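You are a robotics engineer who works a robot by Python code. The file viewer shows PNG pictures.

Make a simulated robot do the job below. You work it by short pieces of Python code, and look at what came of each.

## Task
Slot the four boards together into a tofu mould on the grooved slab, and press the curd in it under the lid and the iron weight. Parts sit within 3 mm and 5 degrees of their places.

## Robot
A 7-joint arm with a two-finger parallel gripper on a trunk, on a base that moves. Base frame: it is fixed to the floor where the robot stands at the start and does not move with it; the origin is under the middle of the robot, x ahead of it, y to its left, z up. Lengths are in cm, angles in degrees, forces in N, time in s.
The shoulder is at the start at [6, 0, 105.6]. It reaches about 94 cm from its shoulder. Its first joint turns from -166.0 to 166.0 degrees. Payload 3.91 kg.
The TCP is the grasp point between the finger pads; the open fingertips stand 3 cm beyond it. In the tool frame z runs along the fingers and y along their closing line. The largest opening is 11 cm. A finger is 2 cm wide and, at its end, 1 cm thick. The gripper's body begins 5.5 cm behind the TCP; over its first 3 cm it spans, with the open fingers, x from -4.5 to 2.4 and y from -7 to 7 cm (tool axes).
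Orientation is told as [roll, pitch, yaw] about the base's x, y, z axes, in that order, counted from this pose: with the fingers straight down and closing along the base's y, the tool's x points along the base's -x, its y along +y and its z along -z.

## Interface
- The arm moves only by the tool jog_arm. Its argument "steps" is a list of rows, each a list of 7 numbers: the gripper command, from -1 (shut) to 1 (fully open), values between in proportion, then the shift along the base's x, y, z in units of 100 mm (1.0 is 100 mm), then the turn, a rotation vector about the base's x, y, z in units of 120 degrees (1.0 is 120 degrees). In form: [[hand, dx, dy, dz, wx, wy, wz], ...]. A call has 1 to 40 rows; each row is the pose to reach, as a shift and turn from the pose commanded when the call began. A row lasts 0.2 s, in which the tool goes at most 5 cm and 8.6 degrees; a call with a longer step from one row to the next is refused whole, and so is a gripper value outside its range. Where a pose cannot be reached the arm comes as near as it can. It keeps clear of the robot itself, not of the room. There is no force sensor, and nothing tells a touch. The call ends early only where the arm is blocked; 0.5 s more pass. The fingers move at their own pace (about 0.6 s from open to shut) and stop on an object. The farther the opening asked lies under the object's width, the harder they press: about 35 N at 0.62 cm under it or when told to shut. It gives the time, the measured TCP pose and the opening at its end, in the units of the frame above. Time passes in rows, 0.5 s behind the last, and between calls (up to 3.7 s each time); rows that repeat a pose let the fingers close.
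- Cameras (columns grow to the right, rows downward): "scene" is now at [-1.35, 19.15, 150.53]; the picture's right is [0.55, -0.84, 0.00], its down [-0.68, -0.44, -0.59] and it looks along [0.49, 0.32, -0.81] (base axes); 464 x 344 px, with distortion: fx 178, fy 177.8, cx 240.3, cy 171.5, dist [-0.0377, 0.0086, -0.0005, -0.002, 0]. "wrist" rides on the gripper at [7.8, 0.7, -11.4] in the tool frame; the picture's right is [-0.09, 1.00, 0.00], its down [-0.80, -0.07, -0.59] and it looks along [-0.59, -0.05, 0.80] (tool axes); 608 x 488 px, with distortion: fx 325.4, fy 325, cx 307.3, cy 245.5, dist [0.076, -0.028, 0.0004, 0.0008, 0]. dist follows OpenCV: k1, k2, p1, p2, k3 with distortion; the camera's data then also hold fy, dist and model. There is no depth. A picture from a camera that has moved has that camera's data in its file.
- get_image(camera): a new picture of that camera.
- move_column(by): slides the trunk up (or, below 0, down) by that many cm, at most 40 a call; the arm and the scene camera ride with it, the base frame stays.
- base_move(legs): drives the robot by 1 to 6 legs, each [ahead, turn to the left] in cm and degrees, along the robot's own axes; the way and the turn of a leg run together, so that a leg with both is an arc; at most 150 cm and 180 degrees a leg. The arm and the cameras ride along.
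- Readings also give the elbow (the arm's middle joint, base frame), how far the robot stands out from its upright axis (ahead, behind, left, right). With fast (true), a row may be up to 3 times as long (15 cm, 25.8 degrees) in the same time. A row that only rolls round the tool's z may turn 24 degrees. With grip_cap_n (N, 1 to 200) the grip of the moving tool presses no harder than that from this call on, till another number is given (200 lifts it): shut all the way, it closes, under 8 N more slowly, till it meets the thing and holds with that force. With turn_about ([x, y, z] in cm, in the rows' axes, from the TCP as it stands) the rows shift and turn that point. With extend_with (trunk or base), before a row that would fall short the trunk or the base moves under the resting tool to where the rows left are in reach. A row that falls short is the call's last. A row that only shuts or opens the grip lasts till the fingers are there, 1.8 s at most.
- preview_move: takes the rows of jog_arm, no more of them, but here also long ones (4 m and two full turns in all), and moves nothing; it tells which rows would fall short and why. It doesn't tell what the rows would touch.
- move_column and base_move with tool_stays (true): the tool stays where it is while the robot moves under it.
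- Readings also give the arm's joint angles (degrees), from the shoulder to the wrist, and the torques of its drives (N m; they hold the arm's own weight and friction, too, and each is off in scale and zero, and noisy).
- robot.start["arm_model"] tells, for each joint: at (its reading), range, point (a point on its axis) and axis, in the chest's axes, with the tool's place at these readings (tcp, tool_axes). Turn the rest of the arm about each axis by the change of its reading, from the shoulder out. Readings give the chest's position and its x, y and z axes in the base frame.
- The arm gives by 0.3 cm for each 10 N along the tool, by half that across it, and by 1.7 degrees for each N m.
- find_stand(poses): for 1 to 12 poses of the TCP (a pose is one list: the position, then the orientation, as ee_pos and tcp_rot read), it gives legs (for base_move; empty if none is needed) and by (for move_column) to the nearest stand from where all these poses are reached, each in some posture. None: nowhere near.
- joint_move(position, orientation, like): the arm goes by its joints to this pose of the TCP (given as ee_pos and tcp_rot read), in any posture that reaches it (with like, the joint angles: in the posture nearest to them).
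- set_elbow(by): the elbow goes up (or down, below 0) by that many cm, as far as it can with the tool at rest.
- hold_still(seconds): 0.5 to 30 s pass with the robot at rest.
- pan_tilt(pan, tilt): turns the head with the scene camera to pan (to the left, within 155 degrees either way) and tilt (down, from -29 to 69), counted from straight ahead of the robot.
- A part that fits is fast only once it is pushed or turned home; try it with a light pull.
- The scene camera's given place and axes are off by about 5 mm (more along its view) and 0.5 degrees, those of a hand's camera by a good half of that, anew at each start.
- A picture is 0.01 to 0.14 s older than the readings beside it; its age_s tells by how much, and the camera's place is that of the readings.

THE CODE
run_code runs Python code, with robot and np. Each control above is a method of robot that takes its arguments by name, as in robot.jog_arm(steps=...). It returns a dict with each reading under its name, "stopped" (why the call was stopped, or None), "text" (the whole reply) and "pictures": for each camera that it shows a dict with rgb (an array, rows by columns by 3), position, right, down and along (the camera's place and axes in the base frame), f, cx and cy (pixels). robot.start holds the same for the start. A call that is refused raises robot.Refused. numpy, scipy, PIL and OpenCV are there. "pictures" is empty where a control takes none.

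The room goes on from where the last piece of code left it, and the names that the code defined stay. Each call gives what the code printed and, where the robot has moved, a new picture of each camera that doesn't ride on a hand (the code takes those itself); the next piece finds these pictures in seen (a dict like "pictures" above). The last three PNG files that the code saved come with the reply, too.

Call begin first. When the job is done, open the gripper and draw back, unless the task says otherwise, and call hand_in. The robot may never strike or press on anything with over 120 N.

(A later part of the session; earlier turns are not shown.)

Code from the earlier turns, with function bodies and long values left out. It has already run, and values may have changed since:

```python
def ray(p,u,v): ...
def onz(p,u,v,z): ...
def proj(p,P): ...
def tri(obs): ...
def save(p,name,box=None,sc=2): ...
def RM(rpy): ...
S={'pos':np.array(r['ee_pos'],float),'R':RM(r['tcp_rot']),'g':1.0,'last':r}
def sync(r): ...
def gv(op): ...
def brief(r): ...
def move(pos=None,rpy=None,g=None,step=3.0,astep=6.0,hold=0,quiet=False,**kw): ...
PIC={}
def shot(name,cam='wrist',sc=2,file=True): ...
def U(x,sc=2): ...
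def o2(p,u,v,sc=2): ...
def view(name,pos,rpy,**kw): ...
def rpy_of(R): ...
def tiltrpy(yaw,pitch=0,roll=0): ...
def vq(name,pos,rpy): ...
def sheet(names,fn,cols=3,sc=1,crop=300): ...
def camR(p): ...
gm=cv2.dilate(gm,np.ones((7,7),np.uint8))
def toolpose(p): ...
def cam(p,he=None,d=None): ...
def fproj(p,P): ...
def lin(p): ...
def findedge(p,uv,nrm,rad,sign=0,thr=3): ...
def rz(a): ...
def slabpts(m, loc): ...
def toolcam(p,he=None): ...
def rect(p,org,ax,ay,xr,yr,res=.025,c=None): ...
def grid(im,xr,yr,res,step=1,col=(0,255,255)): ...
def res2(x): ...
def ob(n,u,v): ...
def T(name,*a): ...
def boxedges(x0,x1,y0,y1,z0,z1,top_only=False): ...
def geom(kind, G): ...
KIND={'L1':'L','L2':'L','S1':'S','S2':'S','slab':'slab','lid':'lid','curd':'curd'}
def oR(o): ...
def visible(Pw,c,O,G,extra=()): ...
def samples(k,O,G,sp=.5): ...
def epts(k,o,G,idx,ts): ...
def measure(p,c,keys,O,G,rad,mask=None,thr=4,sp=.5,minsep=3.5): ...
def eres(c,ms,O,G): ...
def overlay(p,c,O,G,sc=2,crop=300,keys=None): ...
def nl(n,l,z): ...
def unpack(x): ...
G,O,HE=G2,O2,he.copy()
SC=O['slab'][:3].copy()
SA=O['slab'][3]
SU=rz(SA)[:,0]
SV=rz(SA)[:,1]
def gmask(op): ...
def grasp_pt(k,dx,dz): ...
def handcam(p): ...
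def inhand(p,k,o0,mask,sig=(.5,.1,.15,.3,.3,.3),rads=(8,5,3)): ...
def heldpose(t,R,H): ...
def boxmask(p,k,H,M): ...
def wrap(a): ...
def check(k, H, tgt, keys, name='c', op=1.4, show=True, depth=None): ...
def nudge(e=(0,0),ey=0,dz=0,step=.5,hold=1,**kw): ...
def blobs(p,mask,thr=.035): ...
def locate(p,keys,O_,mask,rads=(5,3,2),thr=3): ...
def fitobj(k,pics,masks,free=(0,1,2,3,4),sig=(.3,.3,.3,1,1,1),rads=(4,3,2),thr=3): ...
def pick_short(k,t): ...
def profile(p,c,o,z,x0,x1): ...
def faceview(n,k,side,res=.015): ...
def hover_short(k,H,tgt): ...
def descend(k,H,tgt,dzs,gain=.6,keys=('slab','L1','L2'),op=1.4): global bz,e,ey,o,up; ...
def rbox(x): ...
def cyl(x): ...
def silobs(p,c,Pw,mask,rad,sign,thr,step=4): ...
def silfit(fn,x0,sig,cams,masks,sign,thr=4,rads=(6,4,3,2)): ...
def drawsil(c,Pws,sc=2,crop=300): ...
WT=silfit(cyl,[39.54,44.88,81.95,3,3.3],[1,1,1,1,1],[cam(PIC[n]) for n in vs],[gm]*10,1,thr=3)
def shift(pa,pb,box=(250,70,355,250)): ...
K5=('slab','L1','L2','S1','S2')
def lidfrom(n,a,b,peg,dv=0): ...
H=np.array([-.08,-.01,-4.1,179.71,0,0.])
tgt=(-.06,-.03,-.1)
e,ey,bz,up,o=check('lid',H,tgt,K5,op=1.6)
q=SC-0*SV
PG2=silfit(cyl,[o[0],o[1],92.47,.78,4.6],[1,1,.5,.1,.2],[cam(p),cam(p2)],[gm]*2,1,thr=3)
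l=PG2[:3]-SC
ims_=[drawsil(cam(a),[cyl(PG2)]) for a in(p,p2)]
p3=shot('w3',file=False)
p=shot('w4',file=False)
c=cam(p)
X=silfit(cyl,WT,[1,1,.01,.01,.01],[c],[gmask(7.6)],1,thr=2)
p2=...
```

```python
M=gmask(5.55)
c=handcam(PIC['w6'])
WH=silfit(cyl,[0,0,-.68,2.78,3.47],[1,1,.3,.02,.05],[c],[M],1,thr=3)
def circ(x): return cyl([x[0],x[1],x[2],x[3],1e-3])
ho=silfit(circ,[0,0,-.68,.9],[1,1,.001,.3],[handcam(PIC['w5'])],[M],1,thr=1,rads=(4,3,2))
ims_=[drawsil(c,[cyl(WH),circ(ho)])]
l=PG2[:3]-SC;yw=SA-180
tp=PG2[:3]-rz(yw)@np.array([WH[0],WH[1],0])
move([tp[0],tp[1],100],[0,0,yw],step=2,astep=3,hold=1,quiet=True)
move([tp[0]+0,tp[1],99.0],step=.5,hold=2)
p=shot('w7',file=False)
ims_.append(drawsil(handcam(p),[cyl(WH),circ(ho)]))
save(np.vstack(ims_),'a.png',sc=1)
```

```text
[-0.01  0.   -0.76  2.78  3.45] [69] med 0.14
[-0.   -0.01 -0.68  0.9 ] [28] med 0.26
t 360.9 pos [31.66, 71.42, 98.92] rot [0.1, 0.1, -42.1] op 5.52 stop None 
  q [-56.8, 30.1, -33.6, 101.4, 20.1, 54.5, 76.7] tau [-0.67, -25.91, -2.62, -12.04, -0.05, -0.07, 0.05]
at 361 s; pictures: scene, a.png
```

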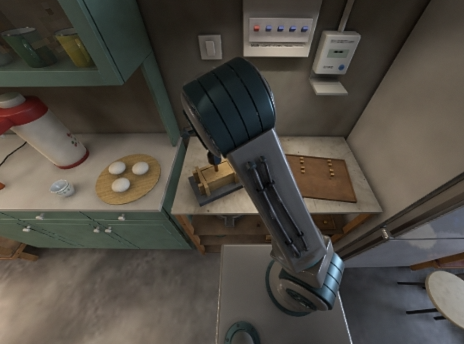

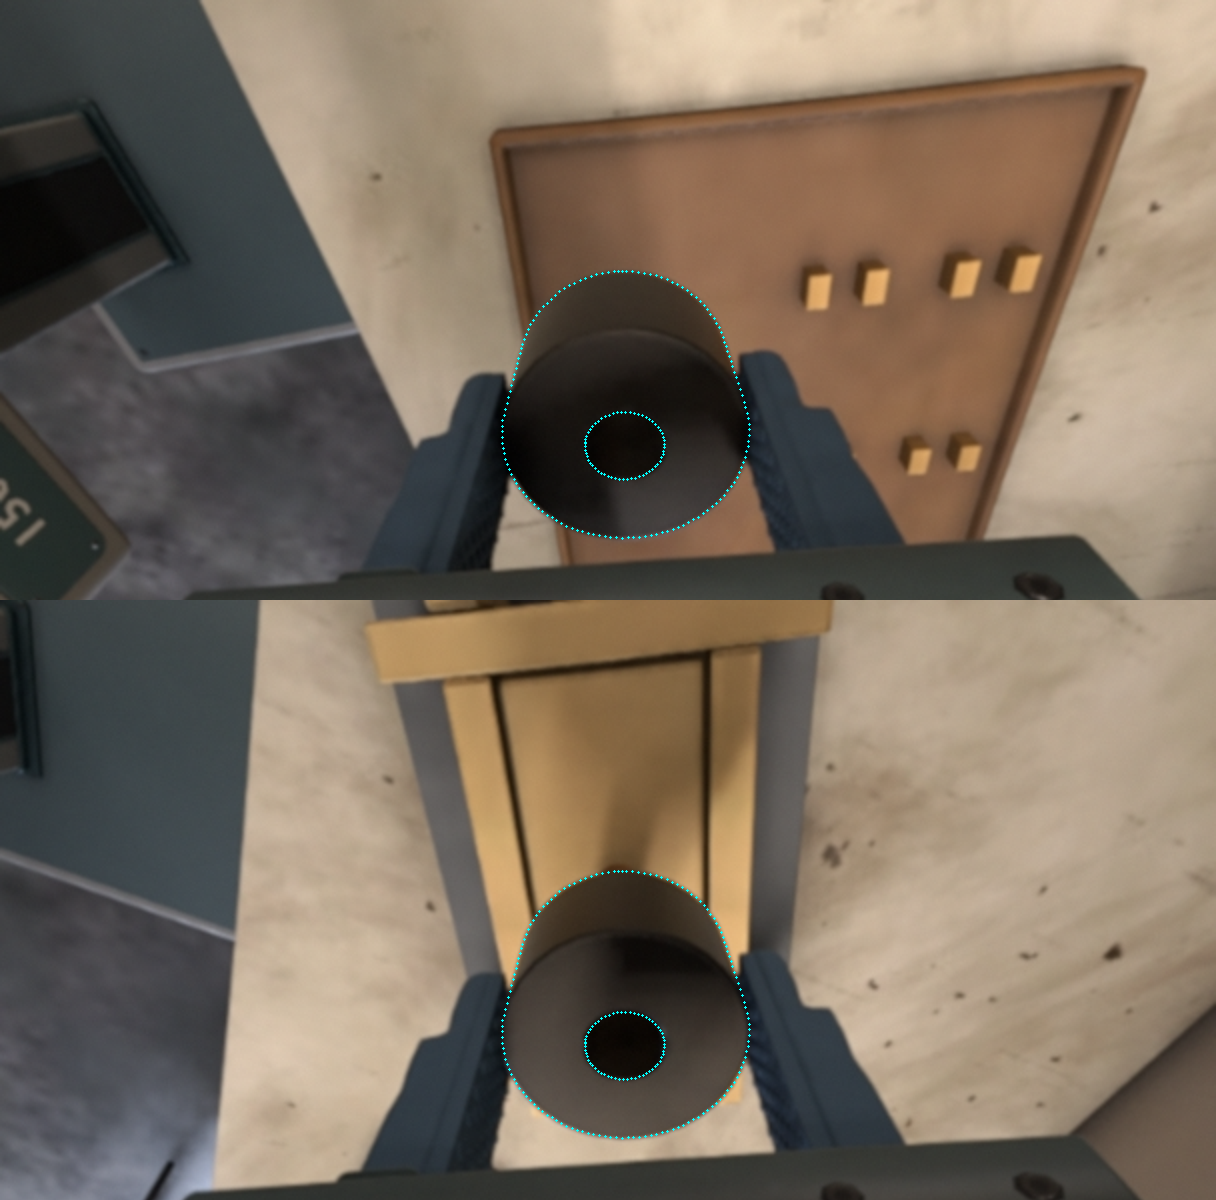

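```python
_geom=geom
def geom(kind,G):
    if kind=='wt':
        return np.array([((2.78*np.cos(a),2.78*np.sin(a),0),(2.78*np.cos(a+.3),2.78*np.sin(a+.3),0)) for a in np.arange(0,6.2,.3)]),np.array([(-2.8,2.8,-2.8,2.8,-3.5,0)])
    return _geom(kind,G)
KIND['wt']='wt';G['wtH']=3.5
H=np.array([0,0,-.7,180,0,0.])
tgt=(l@SU,l@SV,0)
e,ey,bz,up,o=check('wt',H,tgt,K5,op=5.55,show=False)
descend('wt',H,tgt,[-.8,-.6,-.4,-.25],keys=K5,op=5.55,gain=.6); brief(S['last'])
```

```text
locate d [ 0.07 -0.02 -0.07 -0.01  0.12  0.07] n {'slab': 44, 'L1': 19, 'L2': 22, 'S1': 12} specks 11 med 0.14 tool [31.79 71.32 98.92] [  0.     0.18 -42.07]
  err u,v [-0.08 -0.09] bottom over slab 13.72 yaw -0.04 lean to u,v [-0.18  0.  ]
locate d [ 0.1  -0.04 -0.06 -0.05  0.08 -0.  ] n {'slab': 45, 'L1': 22, 'L2': 23, 'S1': 12} specks 12 med 0.16 tool [31.59 71.26 98.1 ] [  0.     0.16 -42.08]
  err u,v [0.03 0.09] bottom over slab 12.90 yaw -0.05 lean to u,v [-0.16  0.  ]
  tau [-0.62, -26.0, -2.82, -12.04, 0.0, -0.03, -0.02]
locate d [ 0.05 -0.08  0.03  0.05  0.08  0.  ] n {'slab': 43, 'L1': 21, 'L2': 27, 'S1': 14} specks 11 med 0.18 tool [31.69 71.29 97.54] [  0.04   0.18 -42.1 ]
  err u,v [-0.02 -0.  ] bottom over slab 12.34 yaw -0.07 lean to u,v [-0.18  0.04]
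  tau [-0.67, -25.9, -2.68, -11.45, 0.0, -0.15, 0.03]
locate d [0.05 0.04 0.04 0.05 0.04 0.04] n {'slab': 44, 'L1': 21, 'L2': 23, 'S1': 14} specks 10 med 0.18 tool [31.63 71.29 97.22] [  0.1    0.18 -42.08]
  err u,v [0.02 0.03] bottom over slab 12.02 yaw -0.05 lean to u,v [-0.18  0.1 ]
  tau [-0.27, -25.42, -2.44, -11.73, 0.12, -0.12, -0.08]
locate d [ 0.04 -0.08  0.04 -0.01  0.07  0.01] n {'slab': 44, 'L1': 21, 'L2': 23, 'S1': 13} specks 11 med 0.16 tool [31.68 71.33 96.99] [  0.05   0.18 -42.08]
  err u,v [ 0.01 -0.03] bottom over slab 11.79 yaw -0.05 lean to u,v [-0.18  0.05]
  tau [0.09, -25.5, -2.3, -11.42, 0.05, -0.15, -0.03]
t 364.2 pos [31.73, 71.54, 97.01] rot [0.1, 0.1, -42.1] op 5.52 stop None 
  q [-56.2, 31.5, -32.6, 102.6, 21.2, 51.9, 75.9] tau [0.09, -25.5, -2.3, -11.42, 0.05, -0.15, -0.03]
at 364 s; pictures: scene, c.png
```

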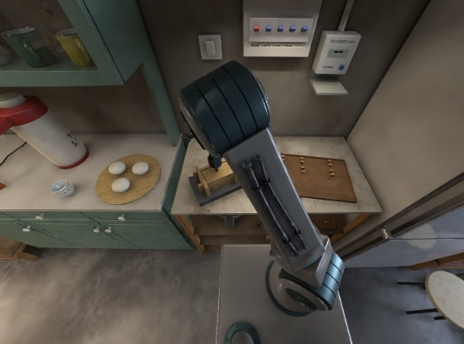

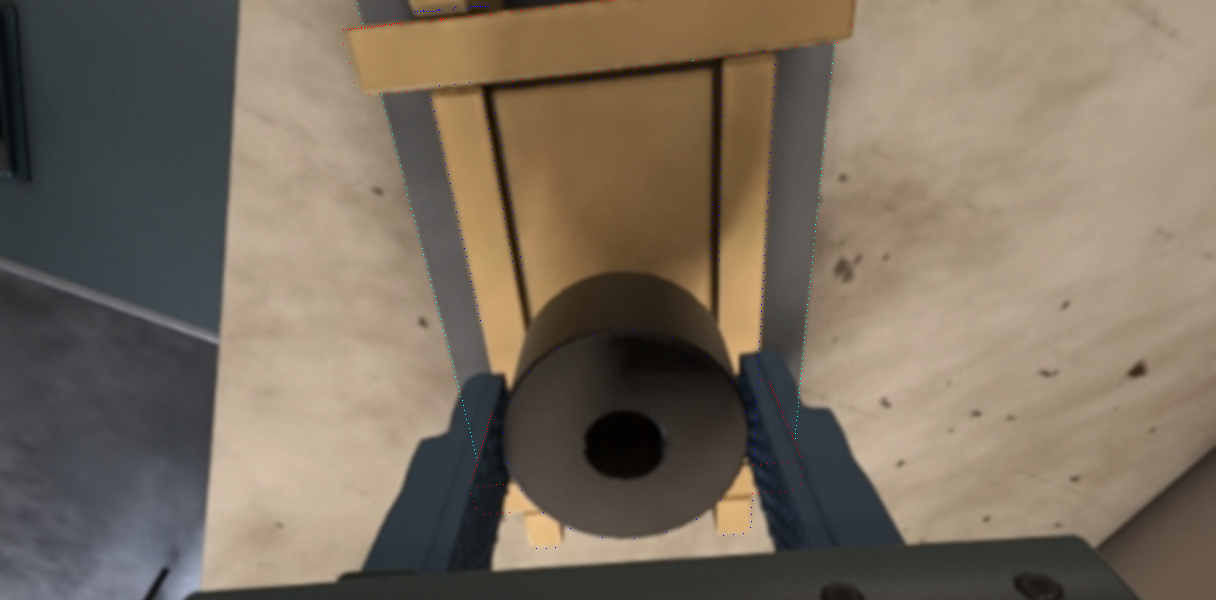

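```python
descend('wt',H,tgt,[-.3,-.4,-.5,-1,-1,-1,-.5],keys=K5,op=5.55,gain=.4); brief(S['last'])
```

```text
locate d [ 0.05 -0.04 -0.03  0.02  0.12  0.03] n {'slab': 45, 'L1': 21, 'L2': 21, 'S1': 15} specks 11 med 0.17 tool [31.74 71.23 96.64] [  0.01   0.17 -42.06]
  err u,v [-0.09  0.01] bottom over slab 11.44 yaw -0.03 lean to u,v [-0.17  0.01]
  tau [-0.58, -26.41, -2.84, -11.68, -0.06, -0.03, 0.0]
locate d [ 0.09 -0.04  0.09  0.05  0.15 -0.01] n {'slab': 45, 'L1': 21, 'L2': 27, 'S1': 15} specks 11 med 0.2 tool [31.7  71.3  96.26] [  0.02   0.18 -42.11]
  err u,v [-0.02 -0.02] bottom over slab 11.06 yaw -0.08 lean to u,v [-0.18  0.02]
  tau [-0.46, -26.14, -2.44, -11.32, -0.06, -0.12, 0.02]
locate d [ 0.07 -0.09  0.05 -0.02  0.07  0.02] n {'slab': 43, 'L1': 22, 'L2': 23, 'S1': 16} specks 11 med 0.16 tool [31.61 71.36 95.76] [  0.06   0.18 -42.09]
  err u,v [0.09 0.  ] bottom over slab 10.56 yaw -0.06 lean to u,v [-0.18  0.06]
  tau [-0.35, -26.03, -2.61, -11.1, 0.0, -0.09, -0.03]
locate d [-0.13 -0.02  0.07  0.    0.12  0.04] n {'slab': 45, 'L1': 20, 'L2': 22, 'S1': 18} specks 11 med 0.2 tool [31.69 71.24 94.77] [  0.01   0.21 -42.07]
  err u,v [-0.05  0.04] bottom over slab 9.57 yaw -0.04 lean to u,v [-0.21  0.01]
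  tau [-0.04, -25.76, -2.28, -11.64, 0.06, -0.13, 0.01]
locate d [ 0.13  0.01 -0.04  0.03  0.1   0.04] n {'slab': 44, 'L1': 16, 'L2': 23, 'S1': 18} specks 11 med 0.24 tool [31.67 71.3  93.76] [  0.04   0.21 -42.06]
  err u,v [0. 0.] bottom over slab 8.56 yaw -0.04 lean to u,v [-0.21  0.04]
  tau [0.04, -26.38, -2.56, -11.74, 0.07, -0.05, -0.02]
locate d [ 0.1  -0.   -0.    0.08  0.15 -0.01] n {'slab': 43, 'L1': 13, 'L2': 25, 'S1': 19, 'S2': 1} specks 9 med 0.18 tool [31.75 71.31 92.73] [  0.07   0.23 -42.11]
  err u,v [-0.05 -0.06] bottom over slab 7.53 yaw -0.08 lean to u,v [-0.23  0.07]
  tau [-0.58, -27.53, -2.65, -10.63, 0.04, -0.14, -0.02]
locate d [ 0.08 -0.08  0.06  0.06  0.09 -0.06] n {'slab': 40, 'L1': 15, 'L2': 22, 'S1': 19} specks 8 med 0.2 tool [31.67 71.37 92.27] [  0.07   0.23 -42.11]
  err u,v [ 0.05 -0.05] bottom over slab 7.07 yaw -0.08 lean to u,v [-0.23  0.07]
  tau [-0.8, -27.1, -2.78, -10.37, -0.03, -0.12, -0.05]
t 370.7 pos [31.64, 71.53, 92.28] rot [0.1, 0.1, -42.1] op 5.52 stop None 
  q [-54.3, 35.7, -29.9, 104.5, 24.1, 46.1, 73.8] tau [-0.8, -27.1, -2.78, -10.37, -0.03, -0.12, -0.05]
at 371 s; pictures: scene, c.png
```

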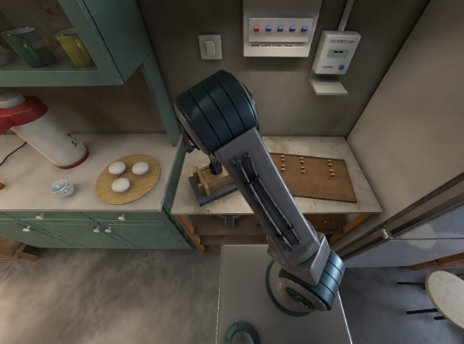

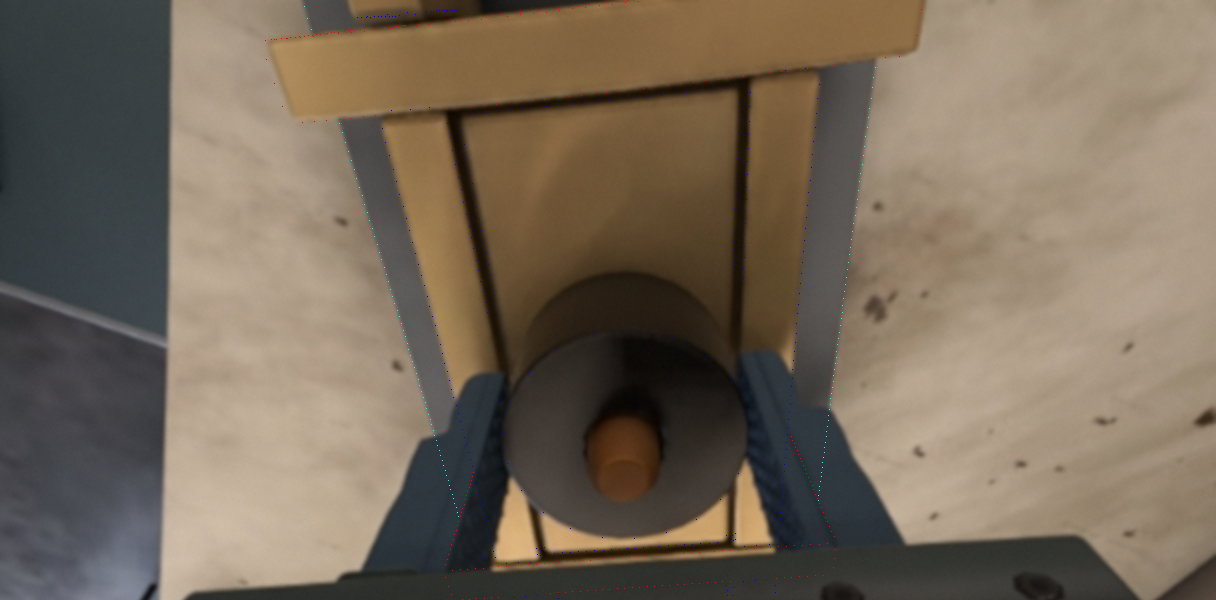

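```python
descend('wt',H,tgt,[-.25,-.2],keys=K5,op=5.55,gain=0); brief(S['last']);print(S['pos'])
```

```text
locate d [ 0.1  -0.01  0.04  0.07  0.06  0.04] n {'slab': 41, 'L1': 12, 'L2': 22, 'S1': 18} specks 8 med 0.17 tool [31.66 71.32 92.11] [  0.05   0.26 -42.08]
  err u,v [ 0.02 -0.  ] bottom over slab 6.91 yaw -0.05 lean to u,v [-0.26  0.05]
  tau [-0.46, -25.14, -2.86, -10.14, -0.01, -0.13, 0.01]
locate d [ 0.1  -0.01  0.04  0.05  0.06 -0.01] n {'slab': 41, 'L1': 13, 'L2': 22, 'S1': 18} specks 8 med 0.19 tool [31.66 71.32 92.1 ] [ -0.05   0.22 -42.09]
  err u,v [ 0.02 -0.  ] bottom over slab 6.90 yaw -0.06 lean to u,v [-0.22 -0.05]
  tau [-0.16, -22.6, -2.17, -8.34, -0.02, -0.23, -0.01]
t 371.7 pos [31.67, 71.4, 92.02] rot [-0.1, 0.2, -42.0] op 5.52 stop None 
  q [-54.1, 36.0, -29.8, 104.3, 24.1, 46.1, 73.7] tau [-0.16, -22.6, -2.17, -8.34, -0.02, -0.23, -0.01]
[31.61 71.35 91.8 ]
at 372 s; pictures: scene, c.png
```

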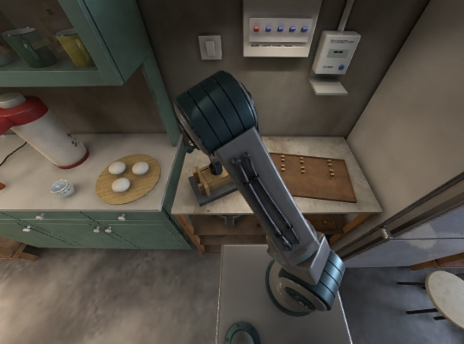

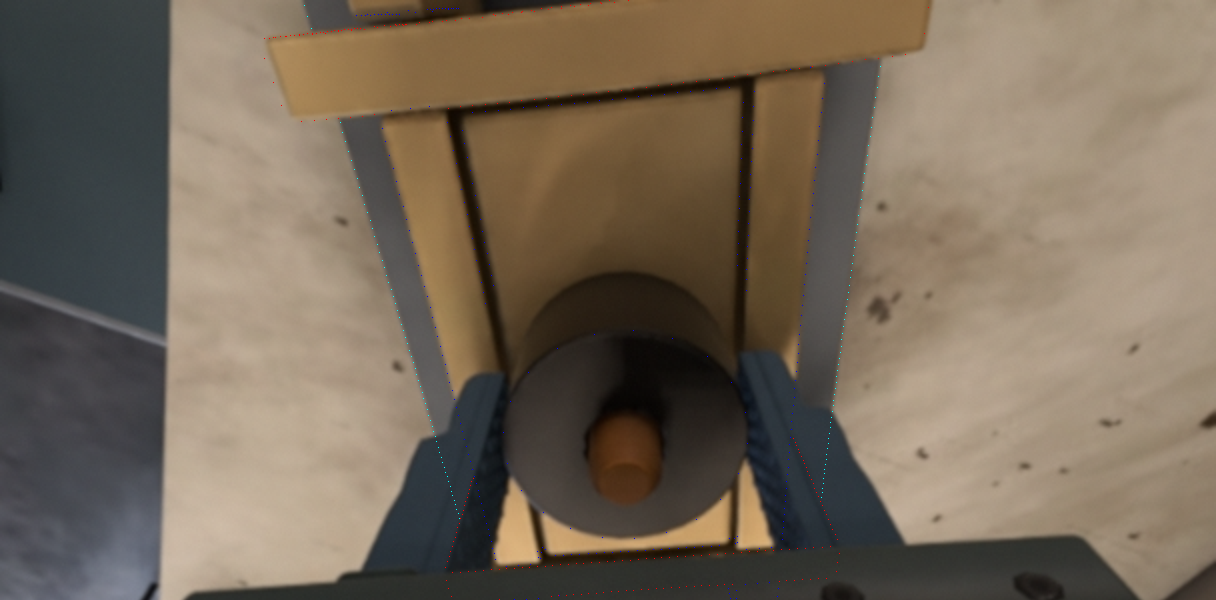

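```python
move(g=gv(8.5),hold=3,quiet=True)
nudge(dz=6,step=1.2,quiet=True)
q=SC+2.5*SU
move([q[0],q[1],101],[0,0,SA-180],g=1,hold=2,quiet=True)
robot.hold_still(seconds=8)
O['wt']=np.r_[o[:3],0,0,0]
pa=shot('f1',file=False);cam(pa);locate(pa,['slab'],O,gm)
q=SC+1.5*SV
move([q[0],q[1],101],[0,0,SA-90],hold=2,quiet=True)
pb=shot('f2',file=False);cam(pb);locate(pb,['slab'],O,gm)
q=SC+7*SV
move([q[0],q[1],97],[0,-20,SA-90],hold=2,quiet=True)
pc=shot('f3',file=False);cam(pc);locate(pc,['slab'],O,gm)
for k in('L1','L2','S1','S2'): fitobj(k,[pa,pb,pc],[gm]*3,free=range(6),sig=(.3,.3,.3,1,1,1))
X=silfit(cyl,[o[0],o[1],91.35,2.78,3.48],[1,1,1,.02,.05],[cam(a) for a in(pa,pb,pc)],[gm]*3,1,thr=3);print('weight u,v',(X[:3]-SC)@SU,(X[:3]-SC)@SV,'bottom over slab',X[2]-X[4]-81)
sheet(['f1','f2','f3'],'a.png',cols=1,sc=2)
```

```text
locate d [-0.02  0.02  0.01 -0.02  0.05  0.05] n {'slab': 70} specks 12 med 0.17 tool [ 29.81  72.94 101.02] [ -0.14   0.02 -42.05]
locate d [ 0.09  0.12  0.02 -0.31  0.04  0.02] n {'slab': 103} specks 14 med 0.5 tool [ 30.73  70.4  101.  ] [-0.24  0.18 48.18]
locate d [-0.03 -0.03  0.    0.06 -0.05  0.01] n {'slab': 103} specks 6 med 0.14 tool [26.98 66.08 97.16] [  0.3  -20.09  48.06]
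L1 [ 34.22  74.23  88.02 138.04  -3.66   0.19] u,v,h [ 0.04 -3.94  7.02] n 136 med 0.46
L2 [ 29.13  68.4   87.94 138.15  -0.98  -0.21] u,v,h [-0.08  3.8   6.94] n 290 med 1.03
S1 [  26.4    76.17   88.04 -131.92   -0.12   -0.38] u,v,h [ 7.15 -0.14  7.04] n 305 med 0.49
S2 [  37.03   66.49   88.   -131.73    0.13    0.16] u,v,h [-7.23 -0.07  7.  ] n 225 med 0.41
[31.66 71.42 91.39  2.76  3.52] [61, 66, 67] med 0.62
weight u,v 0.06227285690751999 -0.1340986346240302 bottom over slab 6.873902076734851
at 388 s; pictures: scene, a.png
```

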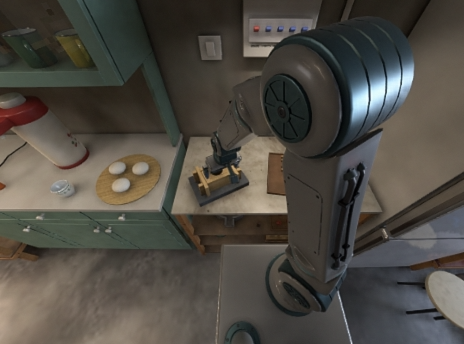

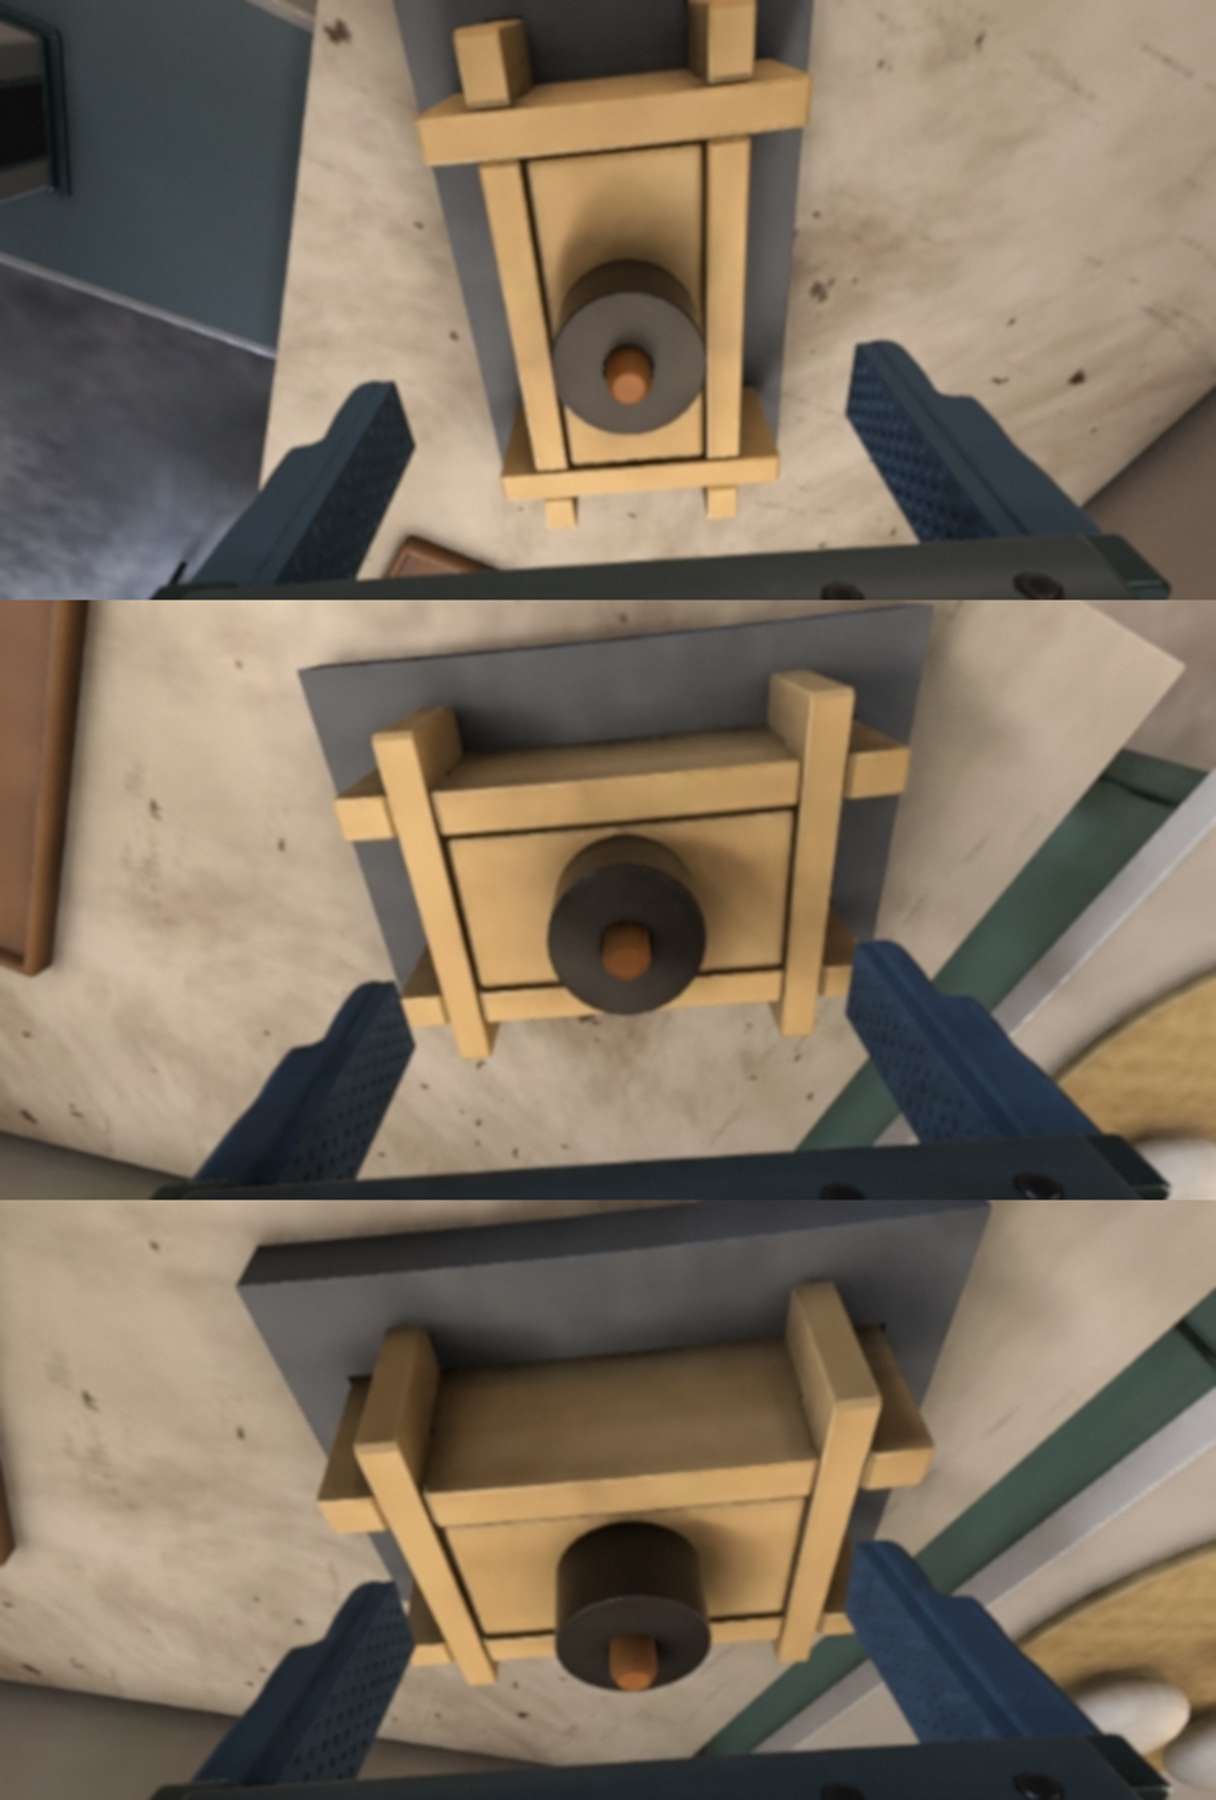

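```python
move([q[0]-2,q[1]-2,106],[0,0,SA-90],quiet=True)
r=move([34,42,110],[0,0,19.5],g=1,hold=1)
robot.hold_still(seconds=5)
p=shot('end',cam='scene',file=False)
save(p,'a.png',box=(150,110,400,240),sc=5)
```

```text
t 391.8 pos [33.86, 42.08, 109.99] rot [0.1, 0.1, 19.7] op 11.02 stop None 
  q [-27.8, -2.4, -30.2, 120.4, -1.3, 61.6, -1.8] tau [-0.82, -8.96, 1.62, -10.76, -0.04, -0.11, -0.03]
at 397 s; pictures: scene, a.png
```

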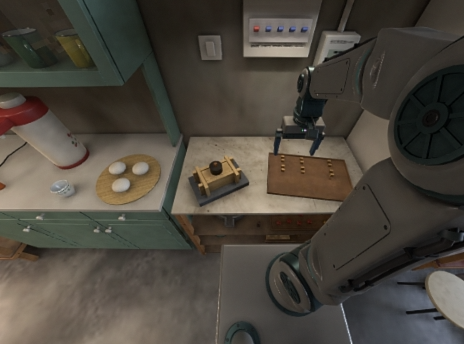

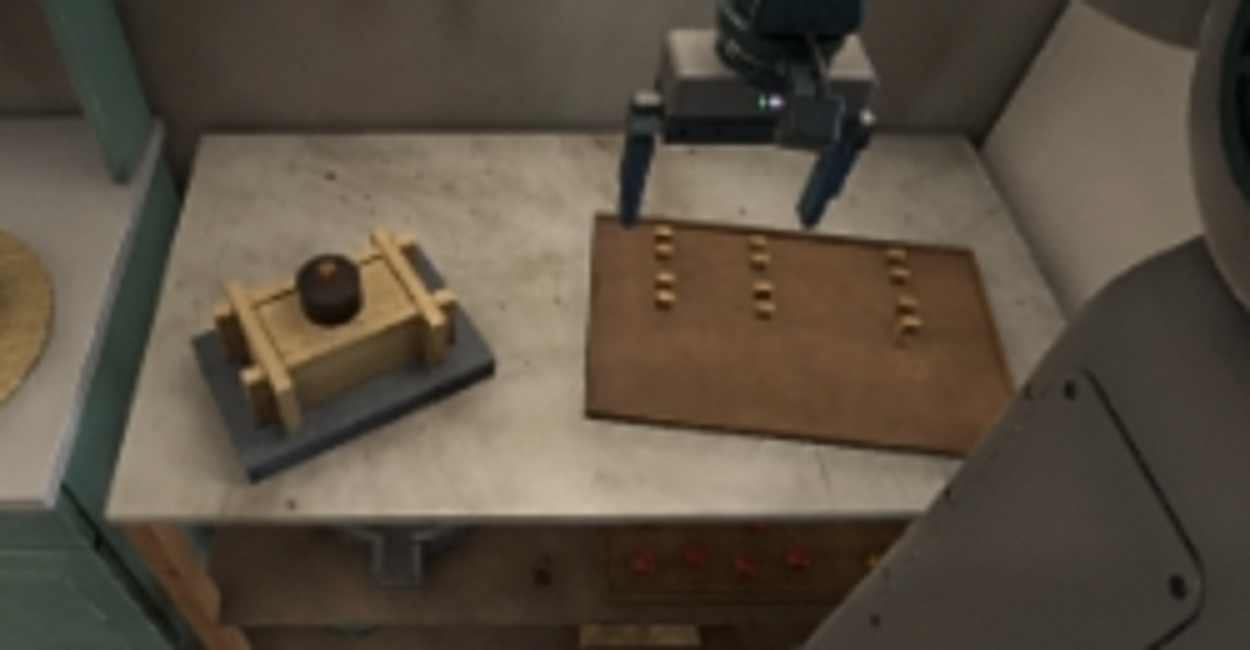

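Request:
hand_in()

```text
Handed in.
```

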